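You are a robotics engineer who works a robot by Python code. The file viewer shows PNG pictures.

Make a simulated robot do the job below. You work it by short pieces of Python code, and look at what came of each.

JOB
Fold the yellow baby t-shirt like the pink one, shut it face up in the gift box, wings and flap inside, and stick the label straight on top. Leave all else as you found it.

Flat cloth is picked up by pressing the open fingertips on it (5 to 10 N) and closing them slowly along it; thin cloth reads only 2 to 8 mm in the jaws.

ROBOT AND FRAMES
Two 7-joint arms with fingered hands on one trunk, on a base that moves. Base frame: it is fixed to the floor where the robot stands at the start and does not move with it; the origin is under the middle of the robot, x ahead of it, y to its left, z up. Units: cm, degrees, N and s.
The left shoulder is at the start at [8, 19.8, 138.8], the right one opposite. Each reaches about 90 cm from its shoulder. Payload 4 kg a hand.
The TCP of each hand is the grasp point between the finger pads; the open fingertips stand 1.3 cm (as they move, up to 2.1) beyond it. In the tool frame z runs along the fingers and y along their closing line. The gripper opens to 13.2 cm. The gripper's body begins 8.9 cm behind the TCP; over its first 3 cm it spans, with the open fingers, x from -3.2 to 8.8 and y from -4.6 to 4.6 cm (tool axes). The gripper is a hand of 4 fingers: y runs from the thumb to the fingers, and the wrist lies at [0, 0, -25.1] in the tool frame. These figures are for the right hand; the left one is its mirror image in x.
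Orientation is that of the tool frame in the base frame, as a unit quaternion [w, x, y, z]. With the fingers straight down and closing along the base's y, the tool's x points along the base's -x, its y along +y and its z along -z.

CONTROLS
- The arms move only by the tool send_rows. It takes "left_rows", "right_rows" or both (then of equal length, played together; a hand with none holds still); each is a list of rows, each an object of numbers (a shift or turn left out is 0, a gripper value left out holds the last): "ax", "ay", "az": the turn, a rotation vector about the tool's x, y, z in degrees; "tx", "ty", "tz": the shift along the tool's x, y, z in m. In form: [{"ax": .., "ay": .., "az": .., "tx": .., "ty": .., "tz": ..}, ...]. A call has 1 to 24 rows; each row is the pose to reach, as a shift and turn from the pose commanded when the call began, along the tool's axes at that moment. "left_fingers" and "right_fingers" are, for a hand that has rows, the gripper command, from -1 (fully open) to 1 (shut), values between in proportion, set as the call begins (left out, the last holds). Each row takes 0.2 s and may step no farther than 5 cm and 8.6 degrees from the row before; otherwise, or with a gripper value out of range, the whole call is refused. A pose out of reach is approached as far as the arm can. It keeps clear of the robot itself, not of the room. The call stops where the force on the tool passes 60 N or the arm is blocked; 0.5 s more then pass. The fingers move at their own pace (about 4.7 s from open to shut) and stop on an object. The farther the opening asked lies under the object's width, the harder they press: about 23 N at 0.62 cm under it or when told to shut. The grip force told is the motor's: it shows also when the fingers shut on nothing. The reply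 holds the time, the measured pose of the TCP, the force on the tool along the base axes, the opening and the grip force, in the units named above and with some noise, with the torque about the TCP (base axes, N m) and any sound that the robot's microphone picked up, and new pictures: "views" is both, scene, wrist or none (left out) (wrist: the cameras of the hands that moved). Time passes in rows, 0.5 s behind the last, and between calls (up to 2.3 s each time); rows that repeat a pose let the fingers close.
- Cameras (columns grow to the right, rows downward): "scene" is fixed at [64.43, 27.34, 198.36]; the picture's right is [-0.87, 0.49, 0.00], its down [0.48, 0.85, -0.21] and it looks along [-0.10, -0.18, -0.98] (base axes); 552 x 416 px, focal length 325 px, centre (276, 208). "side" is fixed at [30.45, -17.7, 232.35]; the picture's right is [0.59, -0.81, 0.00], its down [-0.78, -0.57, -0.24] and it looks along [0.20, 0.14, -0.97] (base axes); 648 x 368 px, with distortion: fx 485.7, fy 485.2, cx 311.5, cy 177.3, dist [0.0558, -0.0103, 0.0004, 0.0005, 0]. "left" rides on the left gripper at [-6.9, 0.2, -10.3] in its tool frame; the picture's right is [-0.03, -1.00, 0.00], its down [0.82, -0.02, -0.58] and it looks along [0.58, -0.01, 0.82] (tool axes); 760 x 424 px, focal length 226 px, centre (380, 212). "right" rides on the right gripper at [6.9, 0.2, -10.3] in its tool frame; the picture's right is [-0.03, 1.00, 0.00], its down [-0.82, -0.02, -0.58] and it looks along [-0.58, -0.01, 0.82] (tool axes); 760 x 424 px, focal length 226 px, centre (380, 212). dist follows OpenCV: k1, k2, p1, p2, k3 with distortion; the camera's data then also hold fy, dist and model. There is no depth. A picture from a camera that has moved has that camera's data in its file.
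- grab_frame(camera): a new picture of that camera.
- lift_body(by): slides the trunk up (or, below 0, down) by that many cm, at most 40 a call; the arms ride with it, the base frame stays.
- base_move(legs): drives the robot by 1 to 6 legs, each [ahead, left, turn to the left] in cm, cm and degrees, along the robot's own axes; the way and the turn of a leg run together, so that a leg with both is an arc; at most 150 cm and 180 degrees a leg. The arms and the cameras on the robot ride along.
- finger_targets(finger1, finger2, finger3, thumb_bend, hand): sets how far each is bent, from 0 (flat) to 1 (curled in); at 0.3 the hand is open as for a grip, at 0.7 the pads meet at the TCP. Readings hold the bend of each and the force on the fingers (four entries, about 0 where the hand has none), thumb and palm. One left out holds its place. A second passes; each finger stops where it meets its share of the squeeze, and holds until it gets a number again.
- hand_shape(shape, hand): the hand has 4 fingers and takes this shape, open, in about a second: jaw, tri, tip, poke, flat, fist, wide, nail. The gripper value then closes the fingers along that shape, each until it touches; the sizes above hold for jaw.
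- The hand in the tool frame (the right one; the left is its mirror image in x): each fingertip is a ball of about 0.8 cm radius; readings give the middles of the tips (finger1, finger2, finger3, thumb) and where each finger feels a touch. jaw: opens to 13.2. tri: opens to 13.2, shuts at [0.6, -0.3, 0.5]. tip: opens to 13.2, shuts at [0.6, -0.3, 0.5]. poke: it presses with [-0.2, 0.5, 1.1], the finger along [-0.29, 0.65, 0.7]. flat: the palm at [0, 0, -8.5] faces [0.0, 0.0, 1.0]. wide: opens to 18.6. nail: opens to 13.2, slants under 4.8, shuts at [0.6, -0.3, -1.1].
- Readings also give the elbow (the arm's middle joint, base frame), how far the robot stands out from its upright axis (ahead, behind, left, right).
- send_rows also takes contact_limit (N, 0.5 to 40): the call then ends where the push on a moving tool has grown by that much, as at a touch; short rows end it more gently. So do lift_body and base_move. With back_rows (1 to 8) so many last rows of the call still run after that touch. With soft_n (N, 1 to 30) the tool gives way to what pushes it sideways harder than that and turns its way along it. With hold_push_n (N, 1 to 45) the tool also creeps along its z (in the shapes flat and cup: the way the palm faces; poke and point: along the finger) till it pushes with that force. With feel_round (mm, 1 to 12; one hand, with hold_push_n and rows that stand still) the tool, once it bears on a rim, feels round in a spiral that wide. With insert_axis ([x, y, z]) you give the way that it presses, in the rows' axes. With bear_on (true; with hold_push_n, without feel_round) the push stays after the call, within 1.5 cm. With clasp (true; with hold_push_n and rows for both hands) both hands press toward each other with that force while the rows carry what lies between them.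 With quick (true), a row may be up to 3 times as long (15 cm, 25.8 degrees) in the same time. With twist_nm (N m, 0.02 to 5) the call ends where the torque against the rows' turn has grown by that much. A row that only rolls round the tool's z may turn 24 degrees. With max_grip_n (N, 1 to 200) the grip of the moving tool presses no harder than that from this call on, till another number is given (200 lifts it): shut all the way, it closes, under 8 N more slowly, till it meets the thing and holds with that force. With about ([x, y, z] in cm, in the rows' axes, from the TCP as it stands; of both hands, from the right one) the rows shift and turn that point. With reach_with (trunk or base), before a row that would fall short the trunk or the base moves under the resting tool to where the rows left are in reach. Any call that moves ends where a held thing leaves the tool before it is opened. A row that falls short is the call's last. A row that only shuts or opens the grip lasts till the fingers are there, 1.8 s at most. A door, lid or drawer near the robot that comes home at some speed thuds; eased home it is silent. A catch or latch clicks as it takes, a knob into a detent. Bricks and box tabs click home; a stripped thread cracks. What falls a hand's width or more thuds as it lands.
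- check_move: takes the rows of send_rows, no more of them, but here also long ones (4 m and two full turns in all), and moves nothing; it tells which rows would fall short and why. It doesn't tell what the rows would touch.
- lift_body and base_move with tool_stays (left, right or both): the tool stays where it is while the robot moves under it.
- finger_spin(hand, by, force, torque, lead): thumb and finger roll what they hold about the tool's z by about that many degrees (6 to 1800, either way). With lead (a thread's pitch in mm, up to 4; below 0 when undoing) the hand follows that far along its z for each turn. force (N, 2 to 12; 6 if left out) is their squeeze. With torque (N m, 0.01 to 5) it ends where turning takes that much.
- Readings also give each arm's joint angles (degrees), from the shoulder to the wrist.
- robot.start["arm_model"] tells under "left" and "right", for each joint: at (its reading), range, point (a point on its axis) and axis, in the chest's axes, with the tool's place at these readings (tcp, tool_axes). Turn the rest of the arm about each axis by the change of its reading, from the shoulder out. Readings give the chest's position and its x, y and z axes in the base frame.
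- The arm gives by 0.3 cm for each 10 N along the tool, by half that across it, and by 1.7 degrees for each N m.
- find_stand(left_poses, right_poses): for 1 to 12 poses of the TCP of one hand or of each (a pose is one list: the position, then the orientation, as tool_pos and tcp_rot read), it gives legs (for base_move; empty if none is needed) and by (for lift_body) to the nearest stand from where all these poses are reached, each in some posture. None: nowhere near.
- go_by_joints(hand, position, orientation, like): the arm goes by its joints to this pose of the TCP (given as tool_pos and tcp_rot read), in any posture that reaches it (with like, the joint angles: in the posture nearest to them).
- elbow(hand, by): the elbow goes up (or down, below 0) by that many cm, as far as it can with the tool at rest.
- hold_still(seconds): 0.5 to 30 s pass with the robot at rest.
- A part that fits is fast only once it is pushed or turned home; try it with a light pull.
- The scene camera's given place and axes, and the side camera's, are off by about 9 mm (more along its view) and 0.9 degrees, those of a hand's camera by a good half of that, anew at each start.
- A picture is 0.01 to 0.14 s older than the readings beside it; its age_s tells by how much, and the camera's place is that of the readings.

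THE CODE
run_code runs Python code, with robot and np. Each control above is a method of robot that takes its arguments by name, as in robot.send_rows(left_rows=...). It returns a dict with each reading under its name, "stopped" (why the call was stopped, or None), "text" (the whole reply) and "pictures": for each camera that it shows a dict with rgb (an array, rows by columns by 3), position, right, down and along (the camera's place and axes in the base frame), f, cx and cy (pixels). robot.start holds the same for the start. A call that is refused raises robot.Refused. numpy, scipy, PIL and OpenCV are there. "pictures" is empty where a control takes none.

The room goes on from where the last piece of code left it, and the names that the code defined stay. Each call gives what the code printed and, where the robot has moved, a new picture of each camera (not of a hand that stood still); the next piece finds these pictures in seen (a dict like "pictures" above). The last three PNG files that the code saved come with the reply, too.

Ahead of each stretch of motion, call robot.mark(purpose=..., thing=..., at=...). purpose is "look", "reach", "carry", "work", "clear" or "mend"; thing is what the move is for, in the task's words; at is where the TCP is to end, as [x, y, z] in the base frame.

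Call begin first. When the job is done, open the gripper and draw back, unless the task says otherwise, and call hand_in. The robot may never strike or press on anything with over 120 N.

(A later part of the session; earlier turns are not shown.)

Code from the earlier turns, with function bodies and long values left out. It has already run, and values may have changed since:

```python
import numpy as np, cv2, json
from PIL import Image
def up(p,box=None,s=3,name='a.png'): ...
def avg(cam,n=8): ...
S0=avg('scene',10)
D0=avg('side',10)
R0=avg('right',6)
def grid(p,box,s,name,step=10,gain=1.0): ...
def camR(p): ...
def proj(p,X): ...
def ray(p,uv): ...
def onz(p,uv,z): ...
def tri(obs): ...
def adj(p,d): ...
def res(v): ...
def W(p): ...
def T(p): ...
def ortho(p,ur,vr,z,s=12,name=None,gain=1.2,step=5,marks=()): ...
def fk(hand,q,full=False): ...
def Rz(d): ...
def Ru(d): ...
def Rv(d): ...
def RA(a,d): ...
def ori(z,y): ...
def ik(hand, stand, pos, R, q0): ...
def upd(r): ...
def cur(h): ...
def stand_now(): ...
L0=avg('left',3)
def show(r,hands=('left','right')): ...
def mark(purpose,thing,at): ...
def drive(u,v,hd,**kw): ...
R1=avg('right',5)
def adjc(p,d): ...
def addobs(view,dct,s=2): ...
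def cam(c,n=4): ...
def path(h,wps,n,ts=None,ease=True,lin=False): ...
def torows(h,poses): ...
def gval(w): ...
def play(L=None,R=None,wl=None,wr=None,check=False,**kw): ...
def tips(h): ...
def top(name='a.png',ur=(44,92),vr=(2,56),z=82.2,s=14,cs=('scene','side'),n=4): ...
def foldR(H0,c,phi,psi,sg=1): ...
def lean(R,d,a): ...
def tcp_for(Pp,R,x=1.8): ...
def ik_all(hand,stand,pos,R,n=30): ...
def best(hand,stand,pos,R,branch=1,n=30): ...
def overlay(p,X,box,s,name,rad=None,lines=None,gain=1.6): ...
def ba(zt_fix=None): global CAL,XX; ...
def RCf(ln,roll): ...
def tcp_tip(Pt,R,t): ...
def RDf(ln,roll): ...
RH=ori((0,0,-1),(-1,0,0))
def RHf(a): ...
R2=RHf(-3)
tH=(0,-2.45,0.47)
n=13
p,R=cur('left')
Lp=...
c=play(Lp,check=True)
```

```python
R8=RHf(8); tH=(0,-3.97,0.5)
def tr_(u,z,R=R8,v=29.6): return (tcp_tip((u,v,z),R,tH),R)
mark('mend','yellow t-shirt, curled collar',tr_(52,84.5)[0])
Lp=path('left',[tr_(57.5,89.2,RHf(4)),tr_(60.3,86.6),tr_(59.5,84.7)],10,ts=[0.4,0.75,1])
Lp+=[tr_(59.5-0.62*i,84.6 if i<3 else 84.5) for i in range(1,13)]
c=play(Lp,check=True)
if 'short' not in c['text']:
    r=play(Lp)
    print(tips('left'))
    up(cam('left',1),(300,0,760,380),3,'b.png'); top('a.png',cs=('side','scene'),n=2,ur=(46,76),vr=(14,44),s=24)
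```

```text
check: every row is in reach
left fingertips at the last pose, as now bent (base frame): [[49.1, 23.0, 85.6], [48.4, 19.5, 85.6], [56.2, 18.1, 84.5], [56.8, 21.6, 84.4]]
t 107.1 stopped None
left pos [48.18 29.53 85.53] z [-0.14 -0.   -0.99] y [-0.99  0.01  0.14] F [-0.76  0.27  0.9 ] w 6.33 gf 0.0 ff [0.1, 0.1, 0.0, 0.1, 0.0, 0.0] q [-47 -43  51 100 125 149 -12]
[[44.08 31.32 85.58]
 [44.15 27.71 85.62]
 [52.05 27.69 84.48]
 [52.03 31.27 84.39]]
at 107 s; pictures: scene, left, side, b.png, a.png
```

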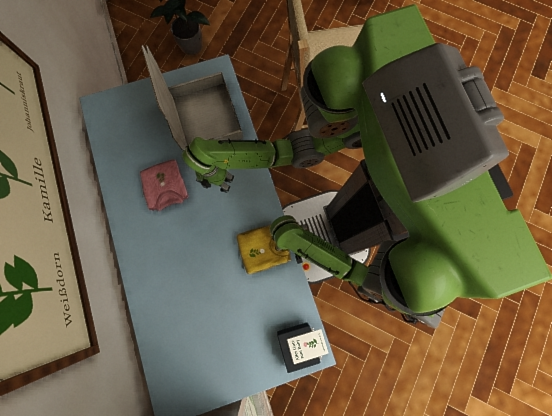

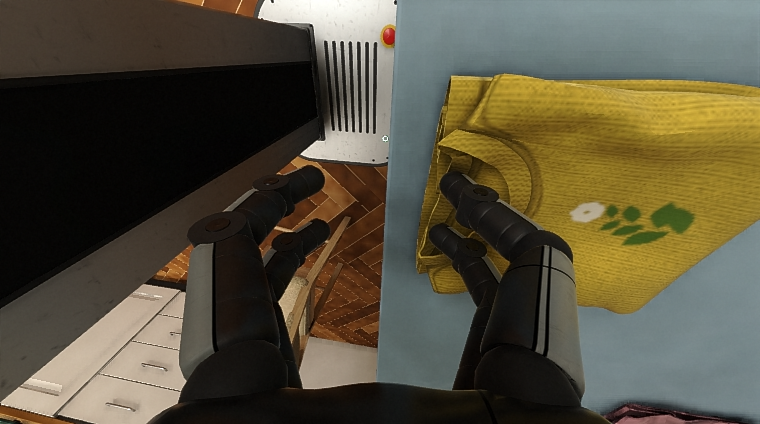

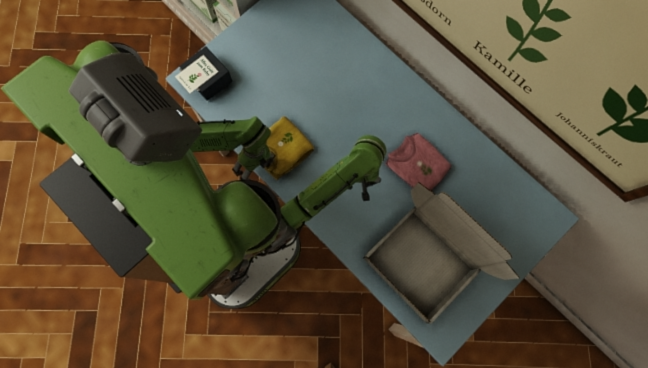

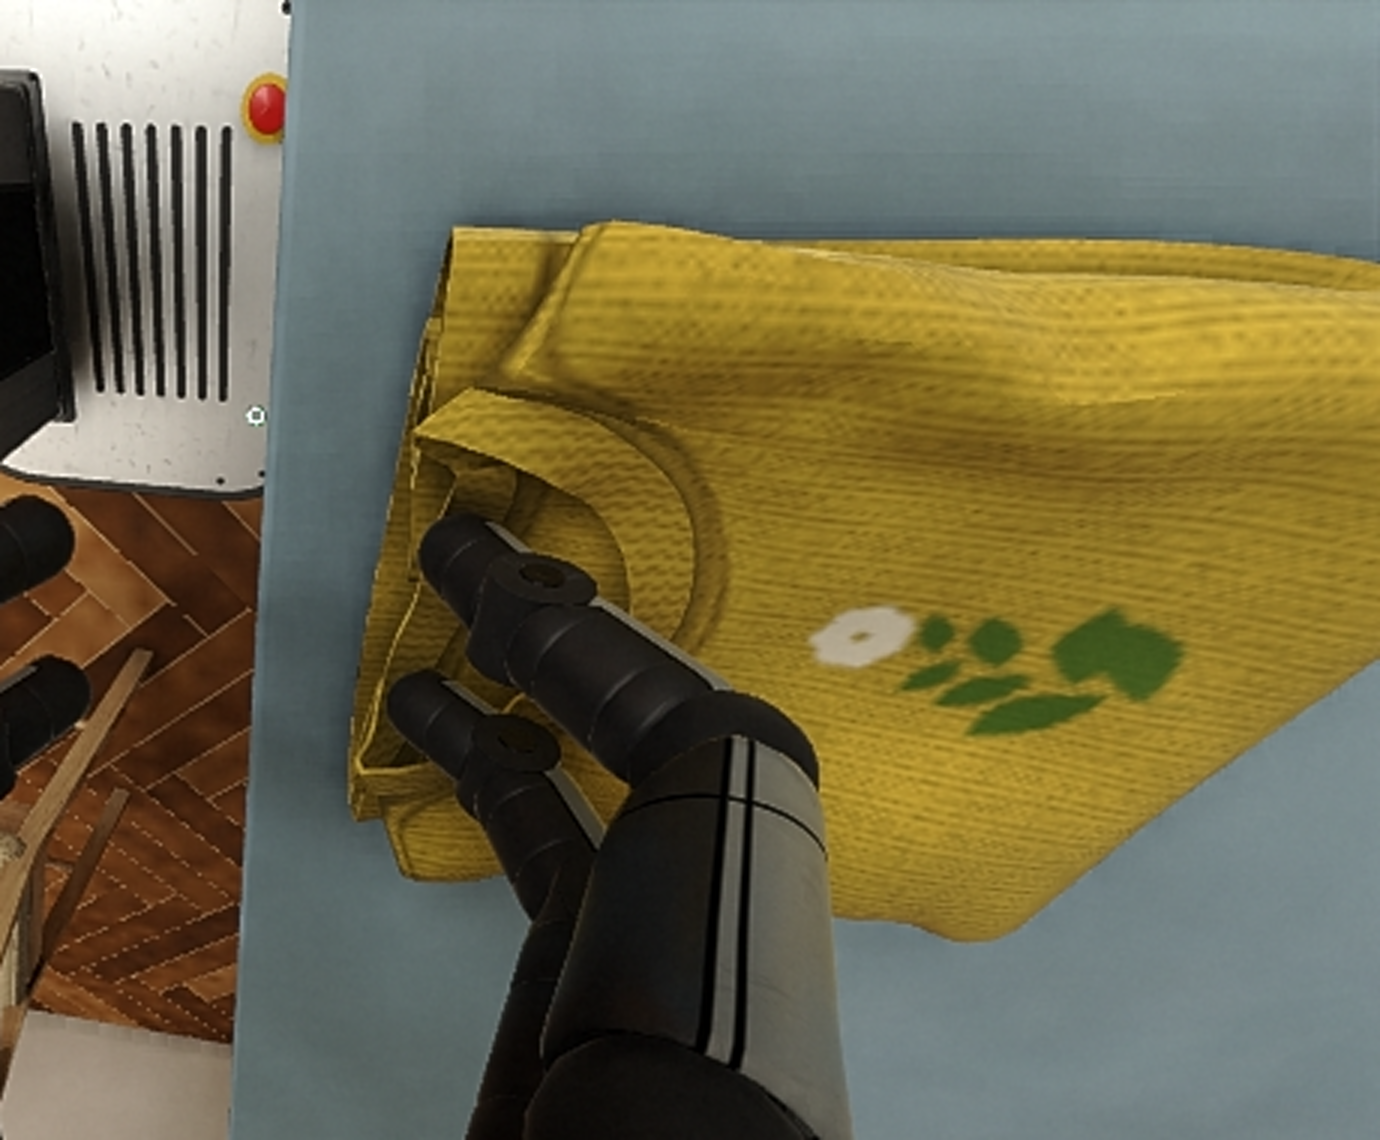

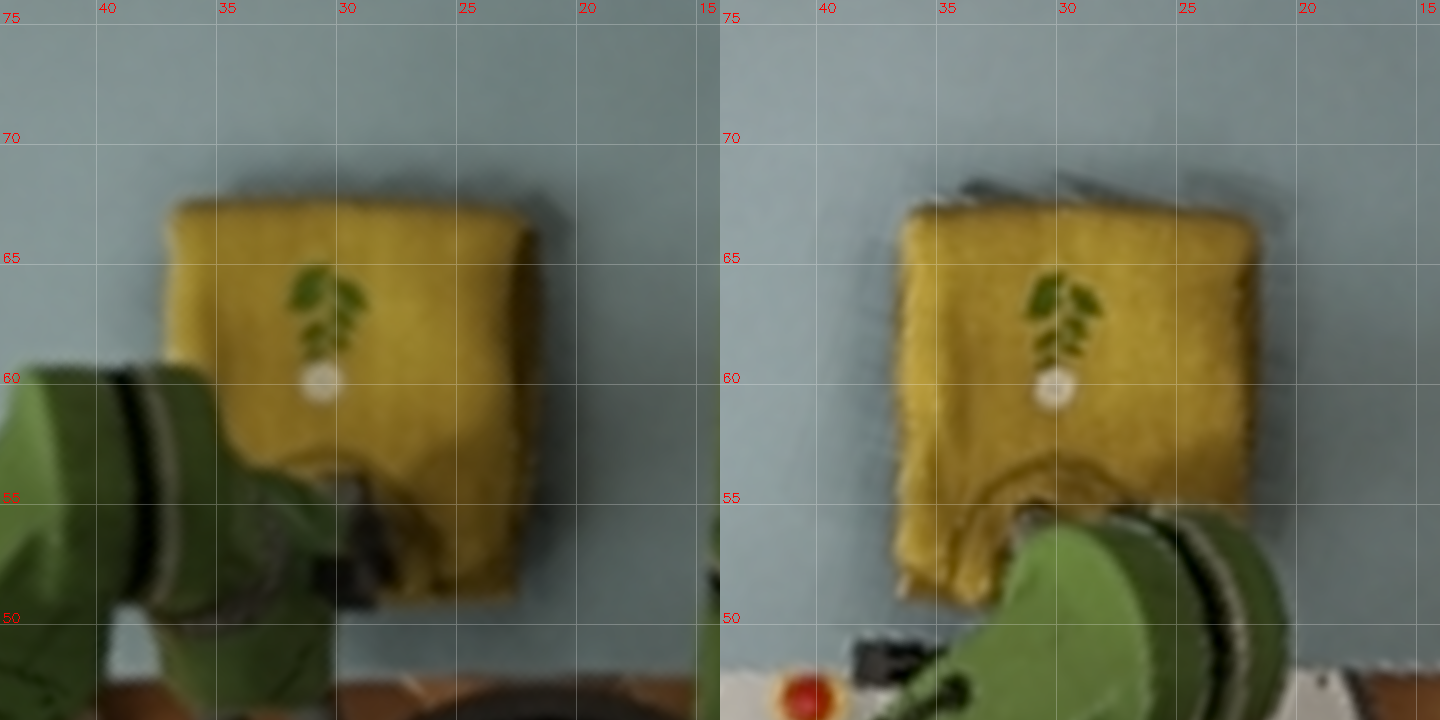

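```python
Sc=adjc(S0,CAL['scene']); Dc=adjc(D0,CAL['side']); R0c=adjc(R0,CAL['right']); R1c=adjc(R1,CAL['right'])
def t3(*o): 
    X=tri(o); return T(X),[np.round(np.linalg.norm(proj(p,X)[0]-uv),1) for p,uv in o]
print('Rwing tip',t3((Sc,(146,44.5)),(Dc,(519.5,278.3))))
print('flap R corner',t3((Sc,(141.5,44.5)),(Dc,(511.5,257))))
print('Lwing tip',t3((Dc,(418.3,182)),(R1c,(23,356.5))))
print('Lwing bulge',t3((Dc,(411,190)),(R1c,(137,256))))
print('Lwing tip b',t3((Dc,(418.3,182)),(R1c,(137,256))))
print('Lwing bulge b',t3((Dc,(411,190)),(R1c,(150,236))))
print('hinge L',t3((Dc,(416,208)),(R1c,(160,211))))
grid(R1,(0,150,200,400),6,'a.png',gain=1.5)
grid(R0,(0,160,340,424),4.4,'b.png',gain=1.3,step=20)
grid(S0,(130,35,200,160),10,'c.png',gain=1.2)
```

```text
Rwing tip (array([ 74.73, -43.37, 107.  ]), [np.float64(0.3), np.float64(0.3)])
flap R corner (array([ 74.64, -36.98, 114.64]), [np.float64(0.3), np.float64(0.4)])
Lwing tip (array([ 74.87,  -9.23, 106.89]), [np.float64(0.3), np.float64(1.2)])
Lwing bulge (array([74.73, -9.28, 97.26]), [np.float64(0.2), np.float64(0.6)])
Lwing tip b (array([76.58, -9.65, 97.11]), [np.float64(5.3), np.float64(14.2)])
Lwing bulge b (array([74.79, -9.48, 94.86]), [np.float64(2.6), np.float64(7.0)])
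hinge L (array([ 74.63, -13.88,  88.58]), [np.float64(0.4), np.float64(0.9)])
at 107 s; pictures: a.png, b.png, c.png
```

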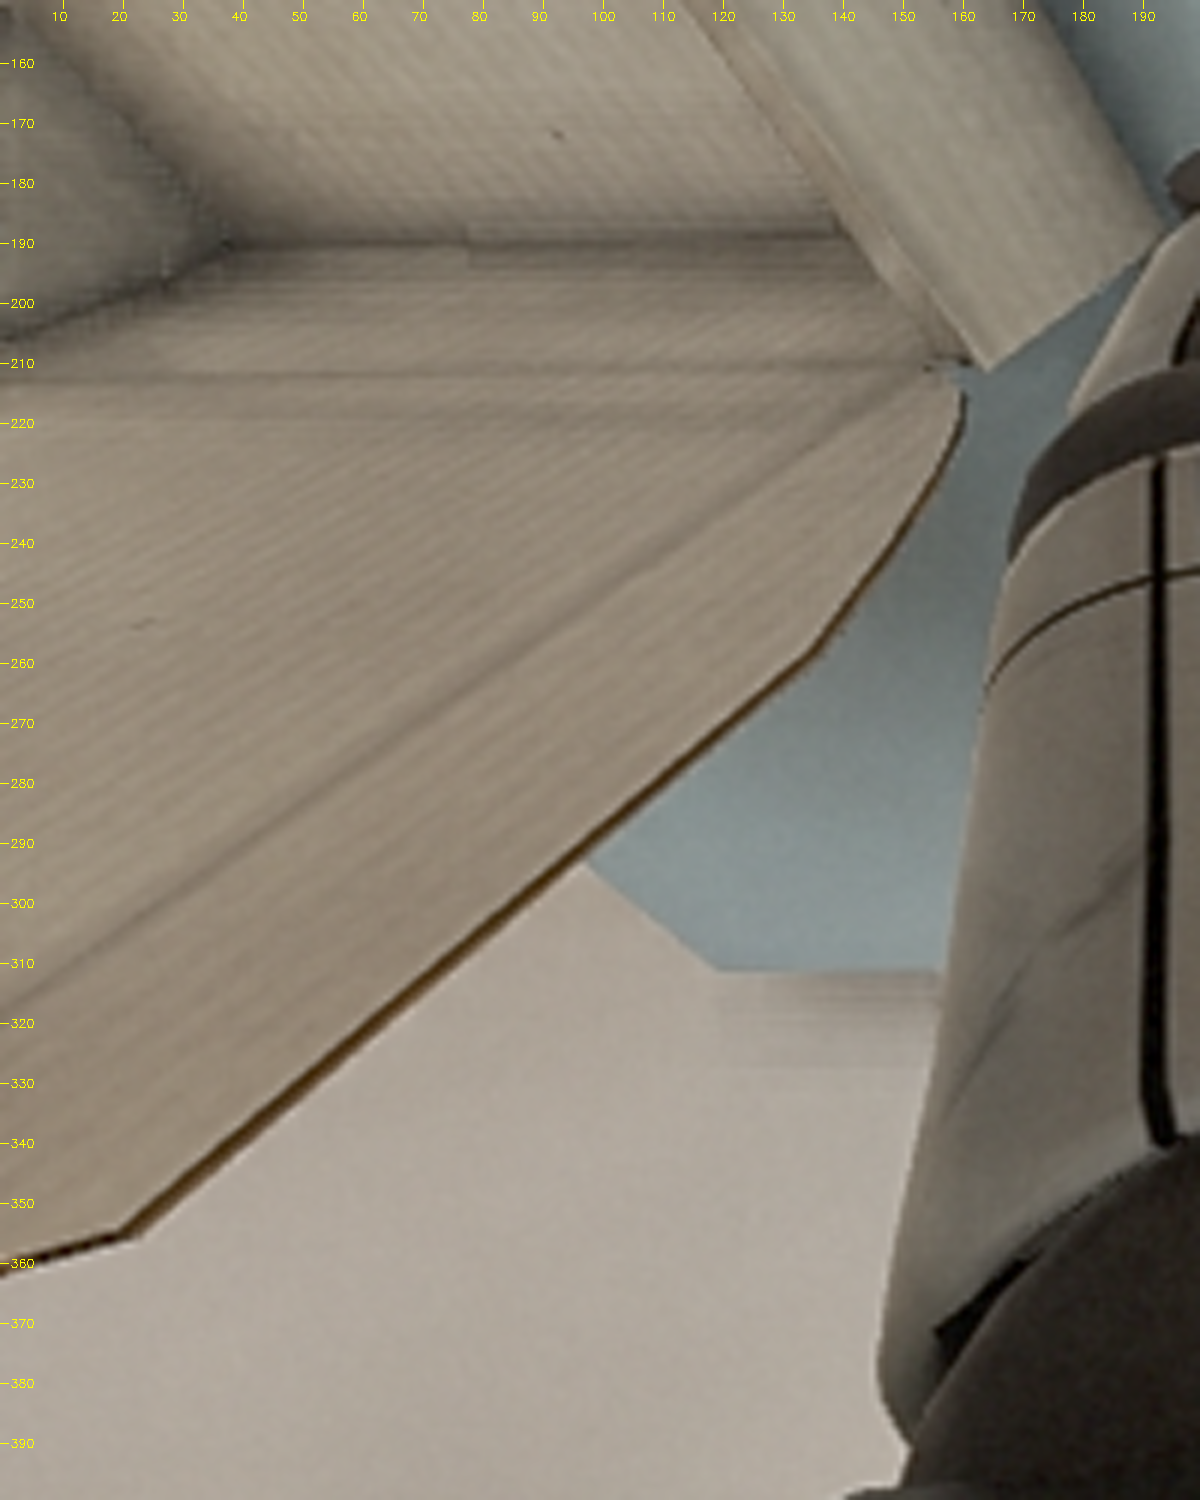

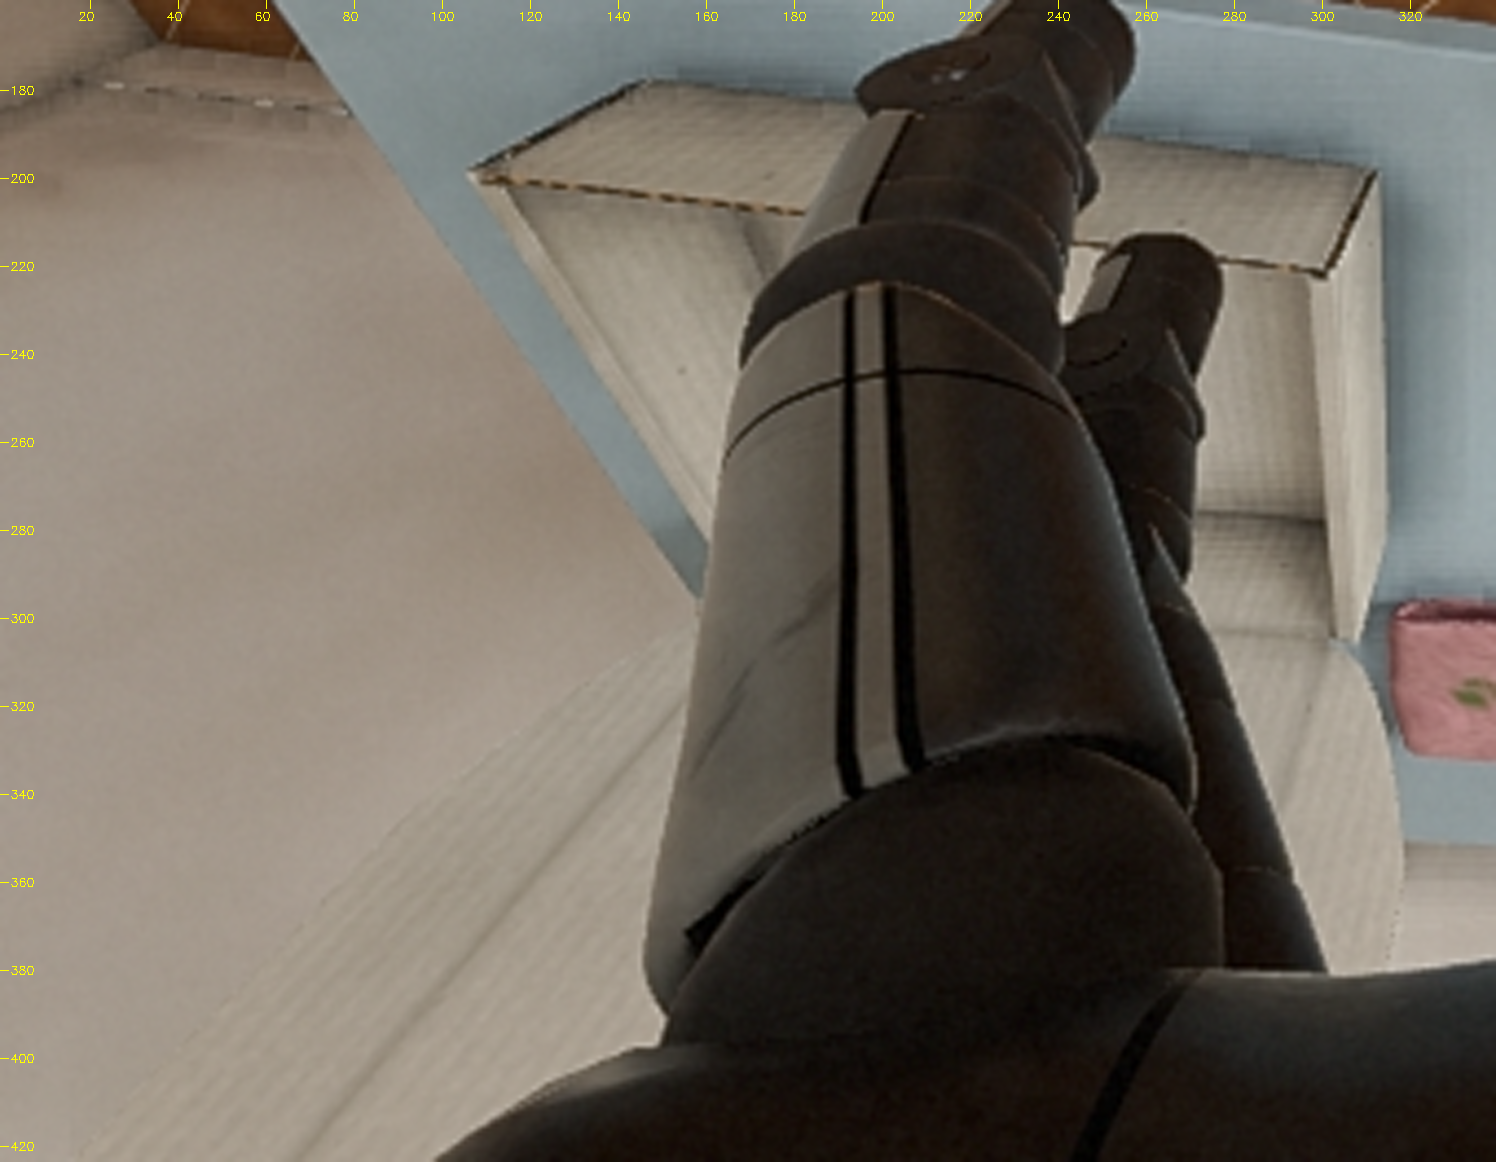

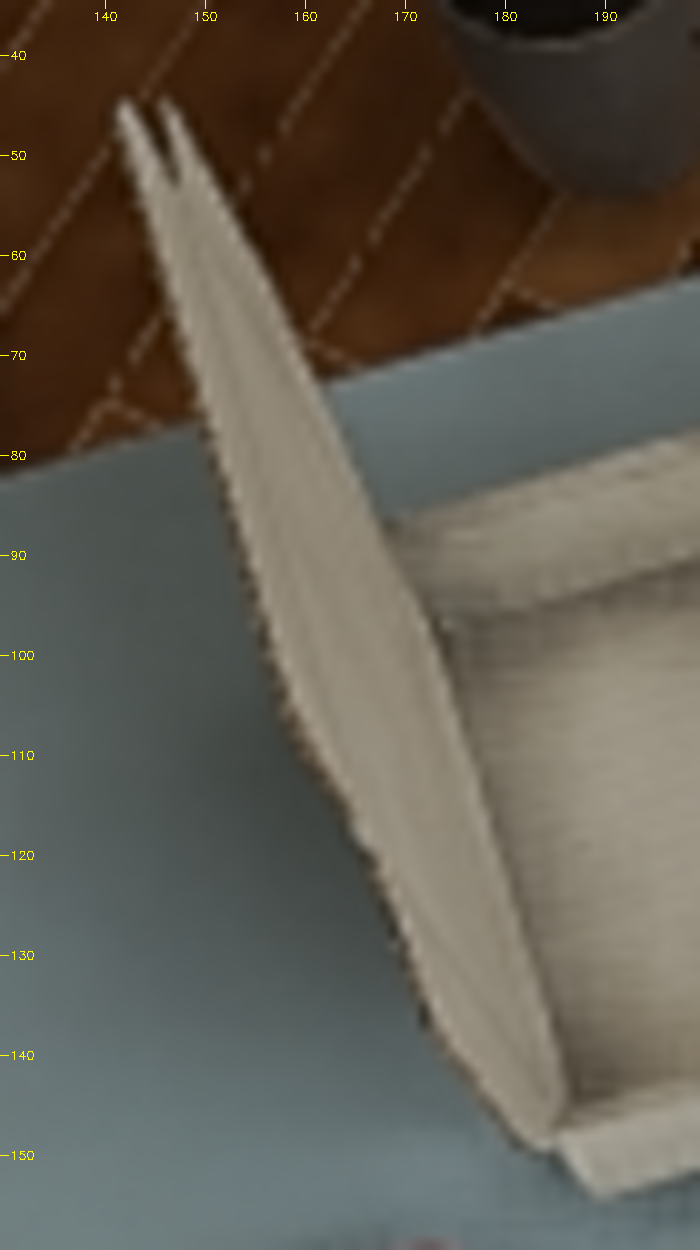

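```python
def plane(p,O,ex,ey,xr,yr,s=20,gain=1.2,step=5):
    xs=np.arange(xr[1],xr[0],-1/s)-0.5/s; ys=np.arange(yr[1],yr[0],-1/s)-0.5/s
    Yy,Xx=np.meshgrid(ys,xs,indexing='ij')
    X=W(np.array(O)+Xx.reshape(-1,1)*np.array(ex)+Yy.reshape(-1,1)*np.array(ey))
    uv=proj(p,X)-0.5; uv[((X-p['position'])@p['along'])<0.5]=-100
    uv=uv.reshape(Xx.shape+(2,)).astype(np.float32)
    im=p['f32'] if 'f32' in p else p['rgb'].astype(np.float32)
    o=cv2.remap(im,uv[...,0],uv[...,1],cv2.INTER_CUBIC).clip(0,255); o=(255*(o/255)**(1/gain)).astype(np.uint8); g=o.copy()
    for u in range(int(np.ceil(yr[0]/step))*step,int(yr[1])+1,step):
        y=int((yr[1]-u)*s); cv2.line(g,(0,y),(g.shape[1],y),(255,255,255),1)
        for im_ in(o,g): cv2.putText(im_,str(u),(2,y-2),0,0.45,(255,0,0),1)
    for v in range(int(np.ceil(xr[0]/step))*step,int(xr[1])+1,step):
        x=int((xr[1]-v)*s); cv2.line(g,(x,0),(x,g.shape[0]),(255,255,255),1)
        for im_ in(o,g): cv2.putText(im_,str(v),(x+2,12),0,0.45,(255,0,0),1)
    return cv2.addWeighted(o,0.7,g,0.3,0)
Image.fromarray(np.hstack([plane(c,(74.75,0,0),(0,1,0),(0,0,1),(-47,-6),(80,119),19) for c in(Dc,R1c)])).save('a.png')
Image.fromarray(np.hstack([ortho(c,(49,79),(-44,-9),88.55,15) for c in(Dc,Sc,R1c)])).save('b.png')
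```

```text
at 107 s; pictures: a.png, b.png
```

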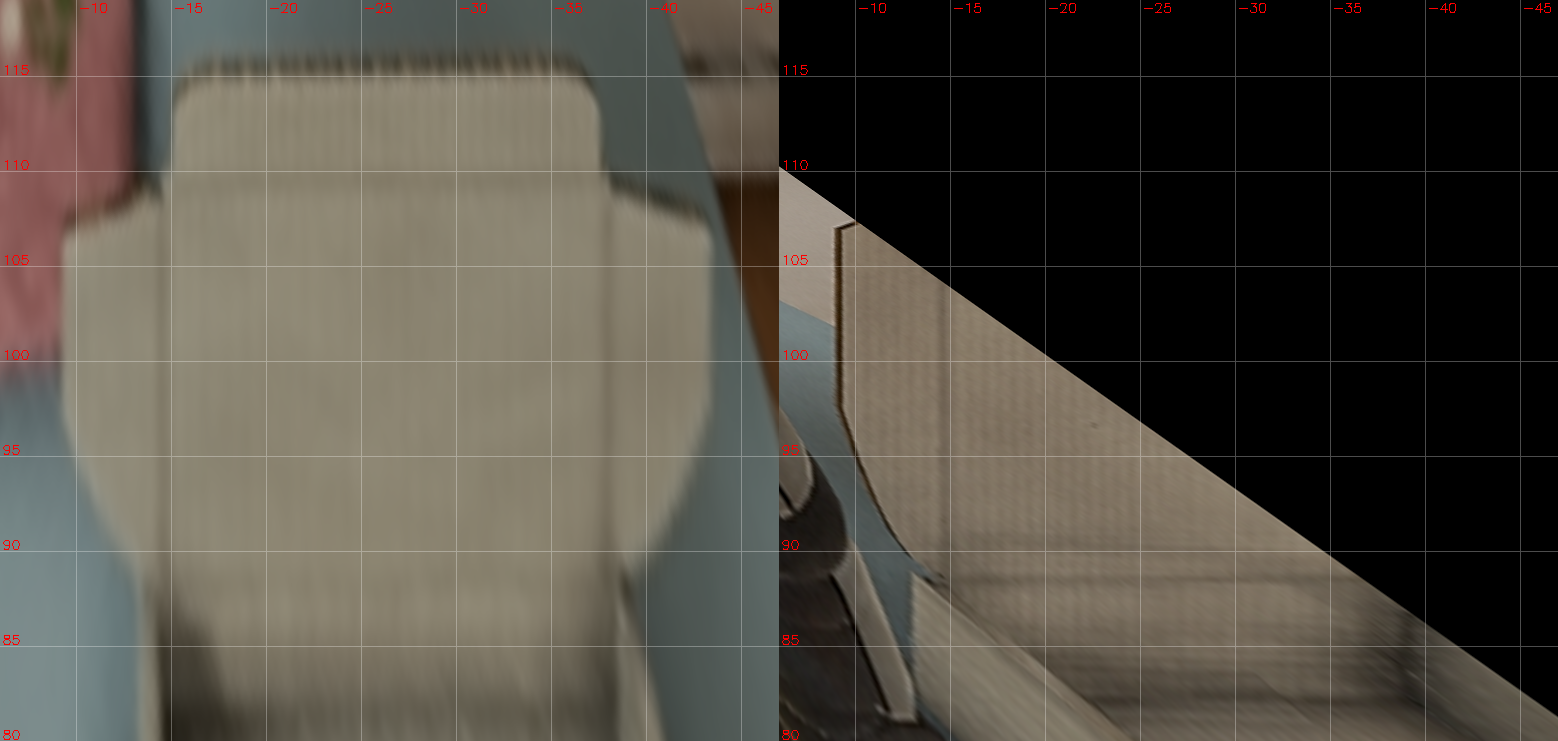

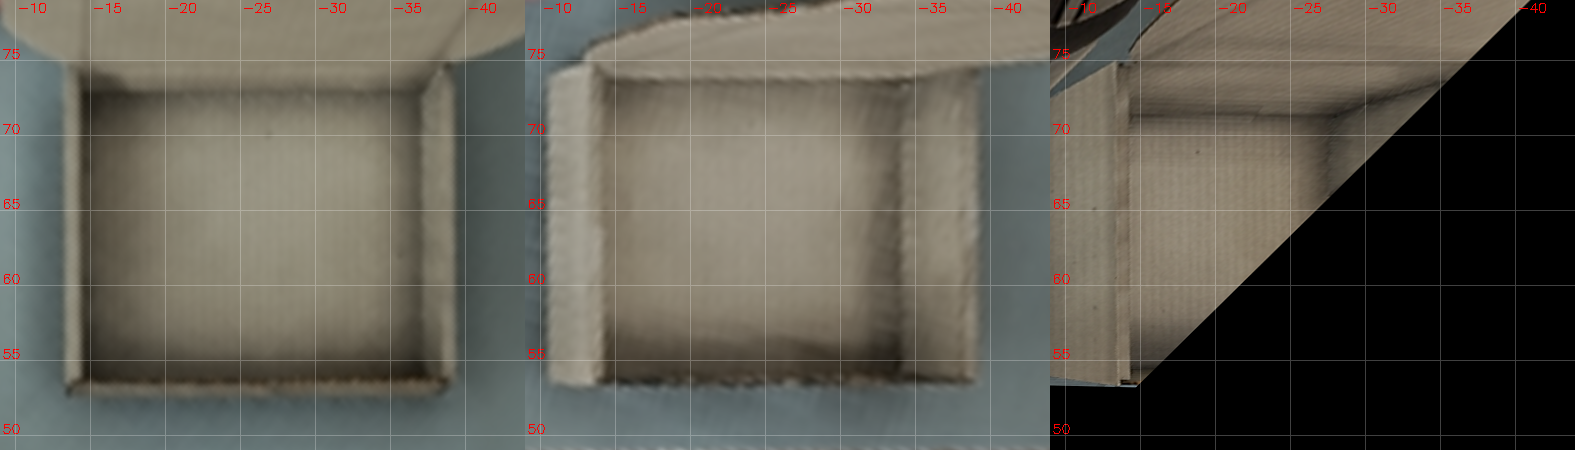

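```python
L0c=adjc(L0,CAL['left'])
# base landmarks: red button, green lamp in the first pictures
print('button',t3((Dc,(228.5,290)),(L0c,(388.5,146.5)),(Sc,(338,204))))
print('lamp',t3((Sc,(317.5,166)),(L0c,(455,148.5))))
o=[ortho(c,(-30,50),(-85,35),z,6,step=10) for c,z in((Sc,20),(L0c,20),(Dc,20),(L0c,0))]
Image.fromarray(np.vstack([np.hstack(o[:2]),np.hstack(o[2:])])).save('a.png')
Sn=cam('scene',4); grid(Sn,(270,0,390,150),8,'b.png',gain=1.3)
Ln=cam('left',2); grid(Ln,(130,170,400,424),5,'c.png',gain=1.3,step=20)
```

```text
button (array([12.21, 14.75, 24.87]), [np.float64(1.7), np.float64(1.2), np.float64(2.0)])
lamp (array([ 16.05, -10.54,  23.14]), [np.float64(0.2), np.float64(0.3)])
at 107 s; pictures: a.png, b.png, c.png
```

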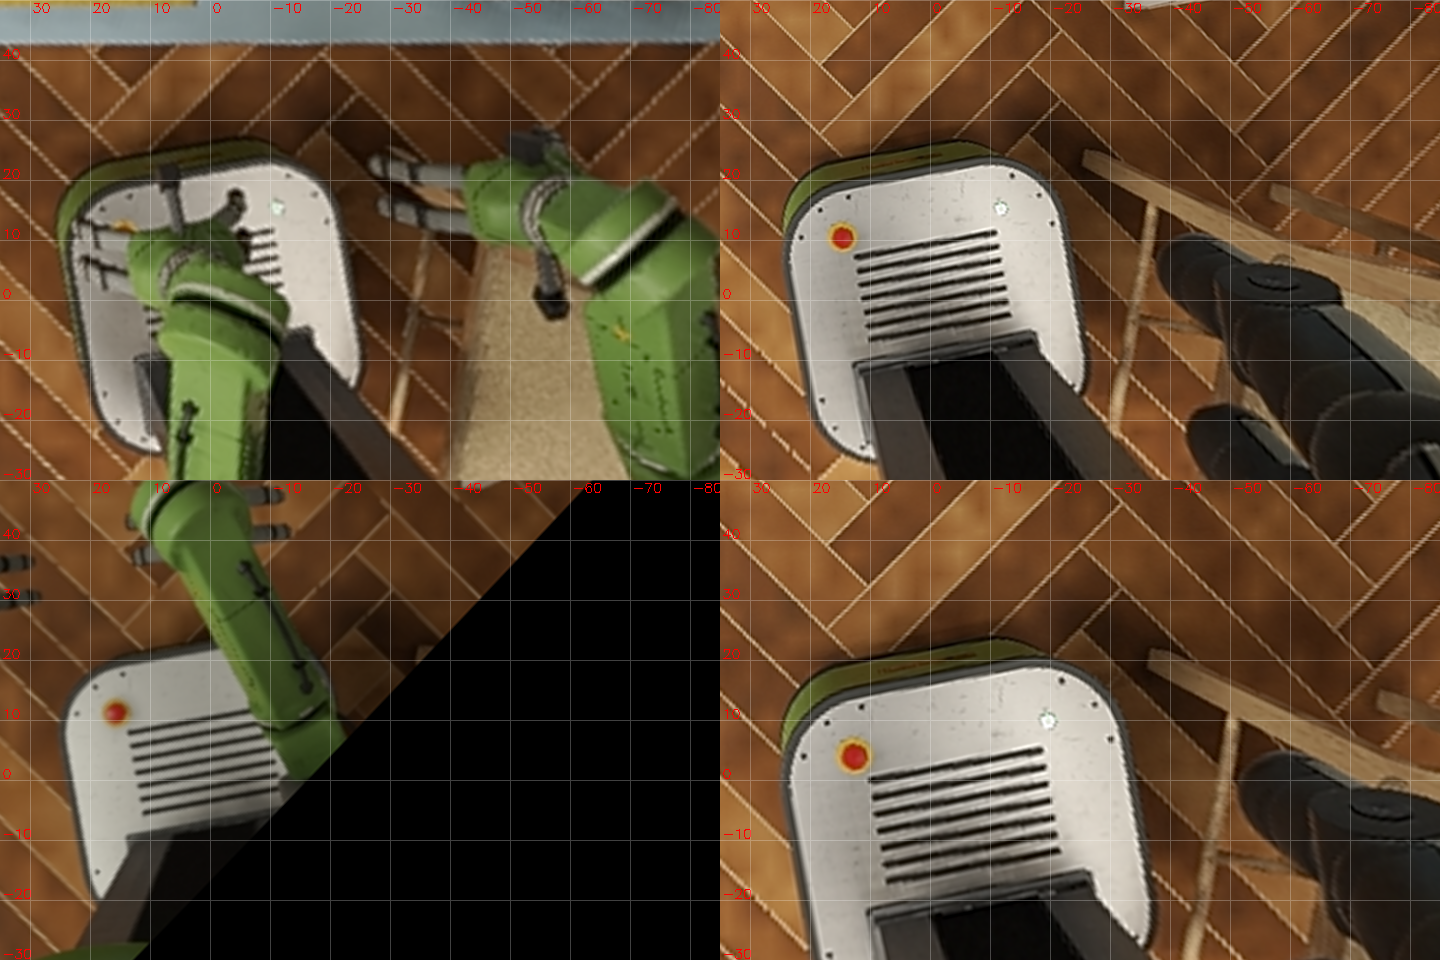

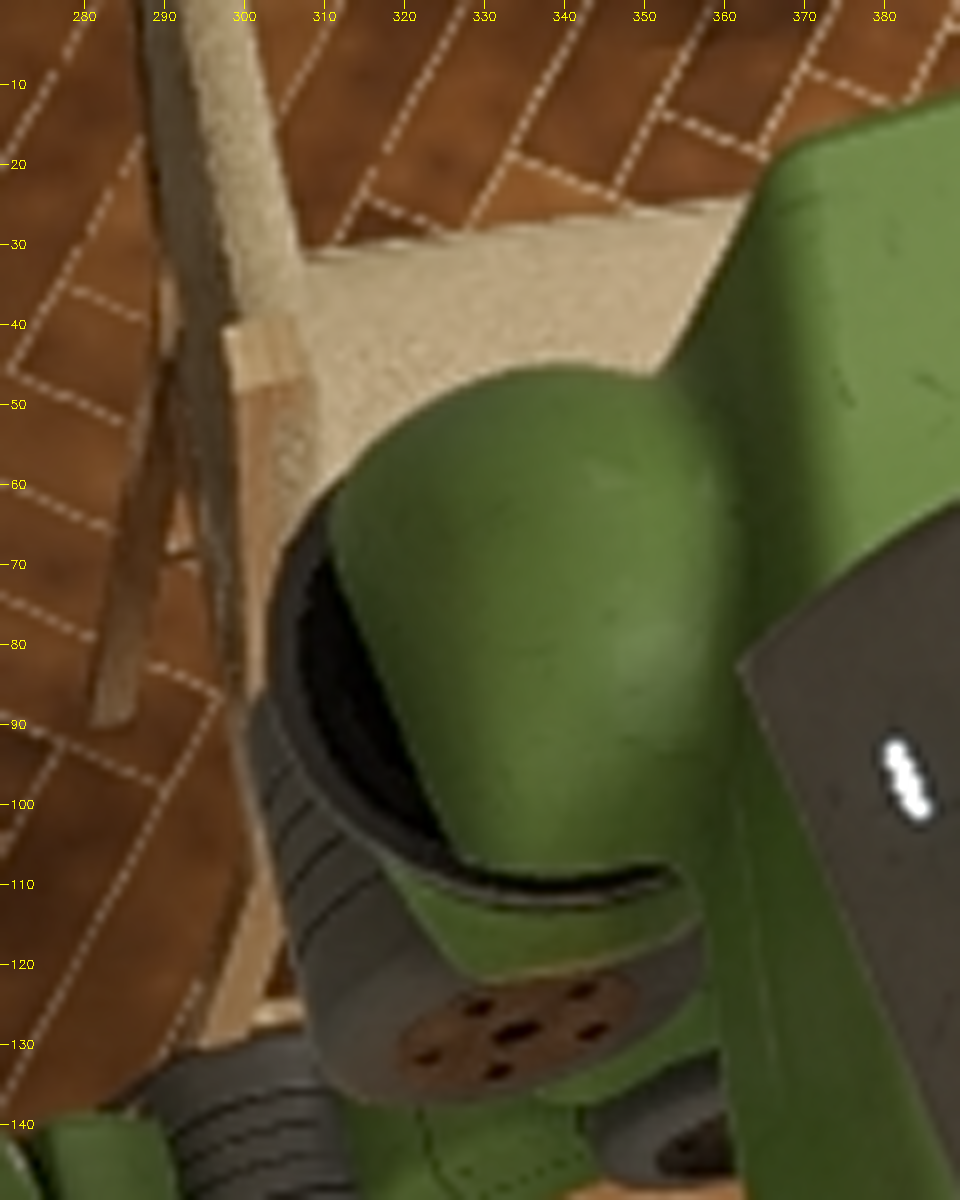

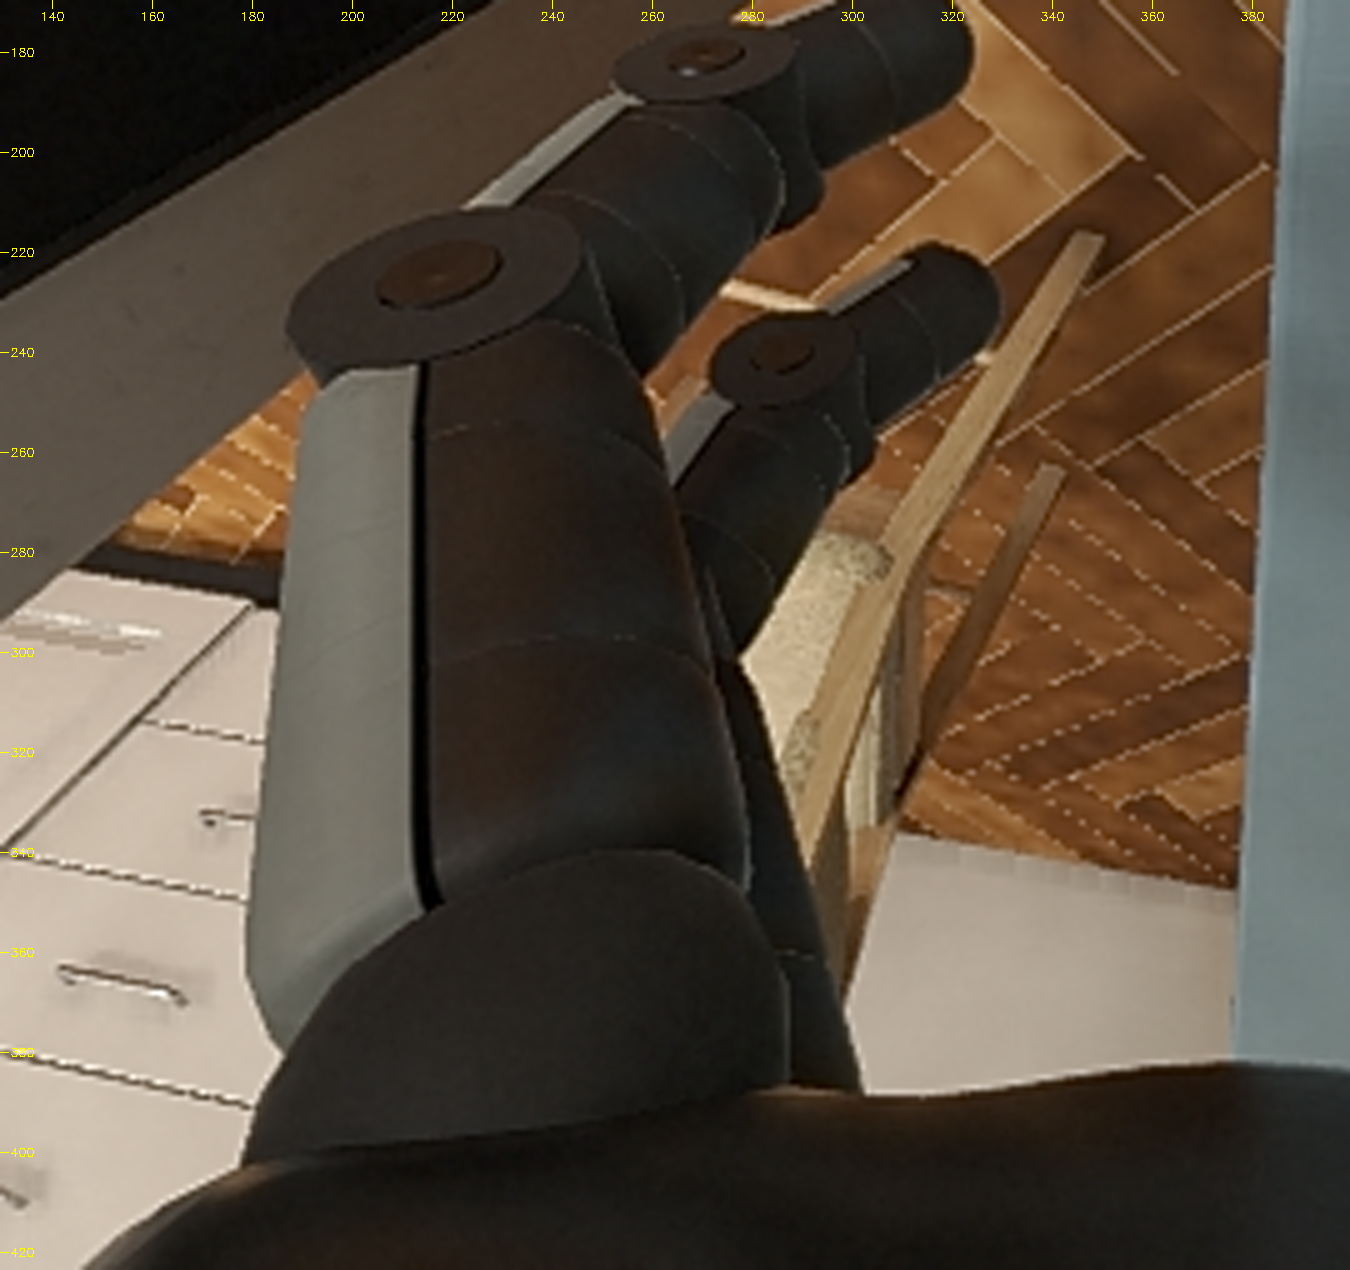

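```python
HU,HZ,VC=74.75,88.5,-26.3
def lidpt(th,s,n,v):
    t=np.radians(th); return np.array([HU-s*np.cos(t)-n*np.sin(t),v,HZ+s*np.sin(t)-n*np.cos(t)])
def wingR(sg,rho,lu=0,lo=0):
    # sg=+1 left, -1 right
    return lean(lean(Rz(sg*rho)@RH,(-1,0),lu),(0,sg),lo)
tests=[('left','box',(64,-24,84),Rz(-90)@RH),('left','boxup',(62,-27,101),Rz(-90)@RH),('left','box+',(64,-28,84),Rz(90)@RH),
('right','flap0',(74.5,VC,114),lean(RH,(-1,0),28)),('right','flap1',(69,VC,107),lean(RH,(-1,0),45)),
('left','w0',(74.75,-8.5,103.5),wingR(1,0,12)),('right','w0',(74.75,-44,103.5),wingR(-1,0,12)),
('left','w0up',(73.5,-8.5,110),wingR(1,0,15)),('right','w0up',(73.5,-44,110),wingR(-1,0,15)),
('left','w1',(68,-13,103.5),wingR(1,25,12,15)),('right','w1',(68,-39.5,103.5),wingR(-1,25,12,15)),
('left','w2',(56,-12,93),wingR(1,10,20,20)),('right','w2',(56,-40.5,93),wingR(-1,10,20,20))]
for st in [(24,-6,-10,142),(24,-6,-10,136),(20,-5,-10,142),(22,-5,-20,142)]:
    print(st)
    for h,n,p,R in tests: print('  ',h,n,best(h,st,p,R))
```

```text
(24, -6, -10, 142)
   left box (20, array([-41,  24,  -5,  73, 144, 112, -75]), array([ 45.,  -0., 112.]), array([ 64., -24., 109.]))
   left boxup (29, array([-46,   0,  66,  39, 131, 133, -83]), array([ 45.,  -2., 122.]), array([ 62., -27., 126.]))
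   left box+ (18, array([-44,  30,  -5,  62, 146, 106, 111]), array([ 46.,  -3., 114.]), array([ 64., -28., 109.]))
   right flap0 (29, array([-11, -17,  66,  86, 129, 135, -49]), array([ 38., -27., 118.]), array([ 63., -26., 136.]))
   right flap1 (15, array([-11, -20,  16, 132, 149,  99, -29]), array([ 25., -27., 109.]), array([ 51., -26., 125.]))
   left w0 (29, array([-21, -15,  66,  65, 124, 134, -21]), array([ 45.,   6., 118.]), array([ 70.,  -8., 128.]))
   right w0 (29, array([ 13,   2,  49,  66, 135, 134, -71]), array([ 43., -33., 117.]), array([ 70., -44., 128.]))
   left w0up (17, array([-23, -18,  74,  69, 112, 147, -30]), array([ 44.,   6., 120.]), array([ 67.,  -8., 134.]))
   right w0up (25, array([ 14,  -7,  70,  59, 133, 139, -75]), array([ 42., -33., 121.]), array([ 67., -44., 134.]))
   left w1 (29, array([-24, -17,  45,  97, 135, 135,  13]), array([ 40.,   9., 113.]), array([ 63.,  -7., 127.]))
   right w1 (20, array([ 19, -17,  66,  66, 144, 142, -50]), array([ 37., -32., 118.]), array([ 63., -46., 127.]))
   left w2 (17, array([-43, -25,   3, 129, 147,  94,  38]), array([ 29.,  20., 110.]), array([ 47.,  -4., 115.]))
   right w2 (8, array([ 39,  -1, -13, 125, 156, 139, -79]), array([ 28., -26., 108.]), array([ 47., -49., 115.]))
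(24, -6, -10, 136)
   left box (29, array([-41,  18,   7,  77, 135, 127, -84]), array([ 45.,  -0., 106.]), array([ 64., -24., 109.]))
   left boxup (20, array([-46,   1,  74,  35, 123, 144, -92]), array([ 45.,  -2., 119.]), array([ 62., -27., 126.]))
   left box+ (26, array([-44,  26,   3,  70, 138, 123, 102]), array([ 46.,  -3., 108.]), array([ 64., -28., 109.]))
   right flap0 (17, array([-11, -16,  78,  77, 121, 146, -58]), array([ 40., -27., 115.]), array([ 63., -26., 136.]))
   right flap1 (21, array([-11, -26,  37, 126, 143, 112, -36]), array([ 28., -27., 105.]), array([ 51., -26., 125.]))
   left w0 (17, array([-21, -14,  74,  62, 114, 147, -32]), array([ 46.,   6., 115.]), array([ 70.,  -8., 128.]))
   right w0 (25, array([ 13,  -2,  70,  52, 132, 139, -74]), array([ 43., -33., 116.]), array([ 70., -44., 128.]))
   left w0up (5, array([-23, -17,  87,  60, 101, 159, -42]), array([ 45.,   5., 118.]), array([ 67.,  -8., 134.]))
   right w0up (13, array([ 14,  -5,  82,  49, 127, 148, -81]), array([ 43., -33., 119.]), array([ 67., -44., 134.]))
   left w1 (23, array([-24, -26,  70,  84, 131, 141,   9]), array([ 41.,   8., 111.]), array([ 63.,  -7., 127.]))
   right w1 (13, array([ 19, -20,  82,  56, 138, 151, -55]), array([ 38., -32., 116.]), array([ 63., -46., 127.]))
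   left w2 (22, array([-43, -37,  28, 124, 142, 106,  32]), array([ 30.,  19., 105.]), array([ 47.,  -4., 115.]))
   right w2 (14, array([ 39, -27,  41, 101, 150, 148, -83]), array([ 28., -27., 106.]), array([ 47., -49., 115.]))
(20, -5, -10, 142)
   left box (18, array([-38,  31,  -5,  62, 146, 106, -75]), array([ 44.,  -1., 114.]), array([ 64., -24., 109.]))
   left boxup (31, array([-42,  12,  53,  40, 131, 133, -86]), array([ 43.,  -3., 122.]), array([ 62., -27., 126.]))
   left box+ (14, array([-41,  41,  -9,  51, 150,  99, 111]), array([ 45.,  -5., 117.]), array([ 64., -28., 109.]))
   right flap0 (32, array([ -9,  -8,  62,  79, 132, 131, -48]), array([ 38., -26., 118.]), array([ 63., -26., 136.]))
   right flap1 (15, array([ -9,  -6,   3, 132, 149, 101, -32]), array([ 25., -26., 108.]), array([ 51., -26., 125.]))
   left w0 (33, array([-19,  -5,  62,  57, 127, 130, -19]), array([ 44.,   6., 119.]), array([ 70.,  -8., 128.]))
   right w0 (29, array([ 12,  18,  28,  71, 134, 135, -71]), array([ 43., -33., 117.]), array([ 70., -44., 128.]))
   left w0up (22, array([-21,  -8,  70,  61, 117, 142, -28]), array([ 43.,   6., 121.]), array([ 67.,  -8., 134.]))
   right w0up (28, array([ 13,   5,  62,  54, 135, 136, -71]), array([ 41., -33., 122.]), array([ 67., -44., 134.]))
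   left w1 (28, array([-22,  -6,  37,  94, 136, 136,  11]), array([ 40.,   8., 113.]), array([ 63.,  -7., 127.]))
   right w1 (20, array([ 18,  -3,  53,  66, 144, 143, -49]), array([ 37., -32., 117.]), array([ 63., -46., 127.]))
   left w2 (15, array([-36, -13,  -9, 131, 149,  97,  30]), array([ 27.,  18., 109.]), array([ 47.,  -4., 115.]))
   right w2 (5, array([ 35,   5, -13, 119, 159, 136, -72]), array([ 26., -28., 108.]), array([ 47., -49., 115.]))
(22, -5, -20, 142)
   left box (21, array([-31,  19,  -1,  75, 143, 114, -76]), array([ 45.,  -0., 111.]), array([ 64., -24., 109.]))
   left boxup (28, array([-36,  -3,  66,  44, 129, 136, -86]), array([ 45.,  -2., 121.]), array([ 62., -27., 126.]))
   left box+ (19, array([-34,  27,  -5,  68, 145, 109, 109]), array([ 46.,  -3., 113.]), array([ 64., -28., 109.]))
   right flap0 (32, array([-20,  -3,  57,  77, 132, 131, -48]), array([ 38., -26., 118.]), array([ 63., -26., 136.]))
   right flap1 (15, array([-20,  -1,  -1, 131, 149, 101, -31]), array([ 25., -26., 108.]), array([ 51., -26., 125.]))
   left w0 (29, array([-10, -18,  66,  69, 123, 135, -23]), array([ 45.,   6., 117.]), array([ 70.,  -8., 128.]))
   right w0 (30, array([  1,  25,  20,  73, 134, 134, -69]), array([ 43., -34., 117.]), array([ 70., -44., 128.]))
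   left w0up (17, array([-12, -23,  78,  69, 113, 145, -30]), array([ 44.,   6., 120.]), array([ 67.,  -8., 134.]))
   right w0up (28, array([  2,   9,  57,  53, 136, 135, -70]), array([ 41., -34., 122.]), array([ 67., -44., 134.]))
   left w1 (28, array([-13, -20,  45, 100, 135, 136,  11]), array([ 40.,   8., 113.]), array([ 63.,  -7., 127.]))
   right w1 (20, array([  6,   3,  45,  69, 143, 144, -48]), array([ 37., -33., 117.]), array([ 63., -46., 127.]))
   left w2 (16, array([-33, -28,   3, 131, 148,  93,  38]), array([ 29.,  20., 110.]), array([ 47.,  -4., 115.]))
   right w2 (4, array([ 22,   6, -13, 117, 160, 133, -69]), array([ 25., -29., 108.]), array([ 47., -49., 115.]))
at 107 s; pictures: none, as the robot has not moved
```

```python
mark('reach','folded yellow t-shirt',(55.3,29.6,84.2))
Rm6=RHf(-6)
Lp=path('left',[tr_(50.3,84.6),tr_(50.0,86.8,RHf(6)),((51.5,29.6,89.0),RHf(0)),((55.2,29.6,87.8),Rm6)],14,ts=[0.2,0.42,0.7,1])
c=play(Lp,check=True)
if 'short' not in c['text']:
    r=play(Lp)
    print(tips('left'))
    Ln=cam('left',1); up(Ln,(200,0,660,380),3,'b.png'); top('a.png',cs=('side','left'),n=1,ur=(46,72),vr=(16,42),s=27,z=82.8)
```

```text
check: every row is in reach
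left fingertips at the last pose, as now bent (base frame): [[56.1, 21.8, 86.9], [55.4, 18.3, 86.9], [63.3, 16.9, 87.7], [63.9, 20.4, 87.7]]
t 110.4 stopped None
left pos [55.32 29.63 87.87] z [ 0.1   0.   -0.99] y [-0.99  0.   -0.1 ] F [-0.77 -0.24  2.1 ] w 6.33 gf 0.0 ff [0.0, 0.0, 0.0, 0.0, 0.0, 0.0] q [-46 -40  51 102 121 141 -11]
[[51.31 31.42 86.96]
 [51.38 27.81 86.98]
 [59.34 27.82 87.75]
 [59.32 31.4  87.7 ]]
at 110 s; pictures: scene, left, side, b.png, a.png
```

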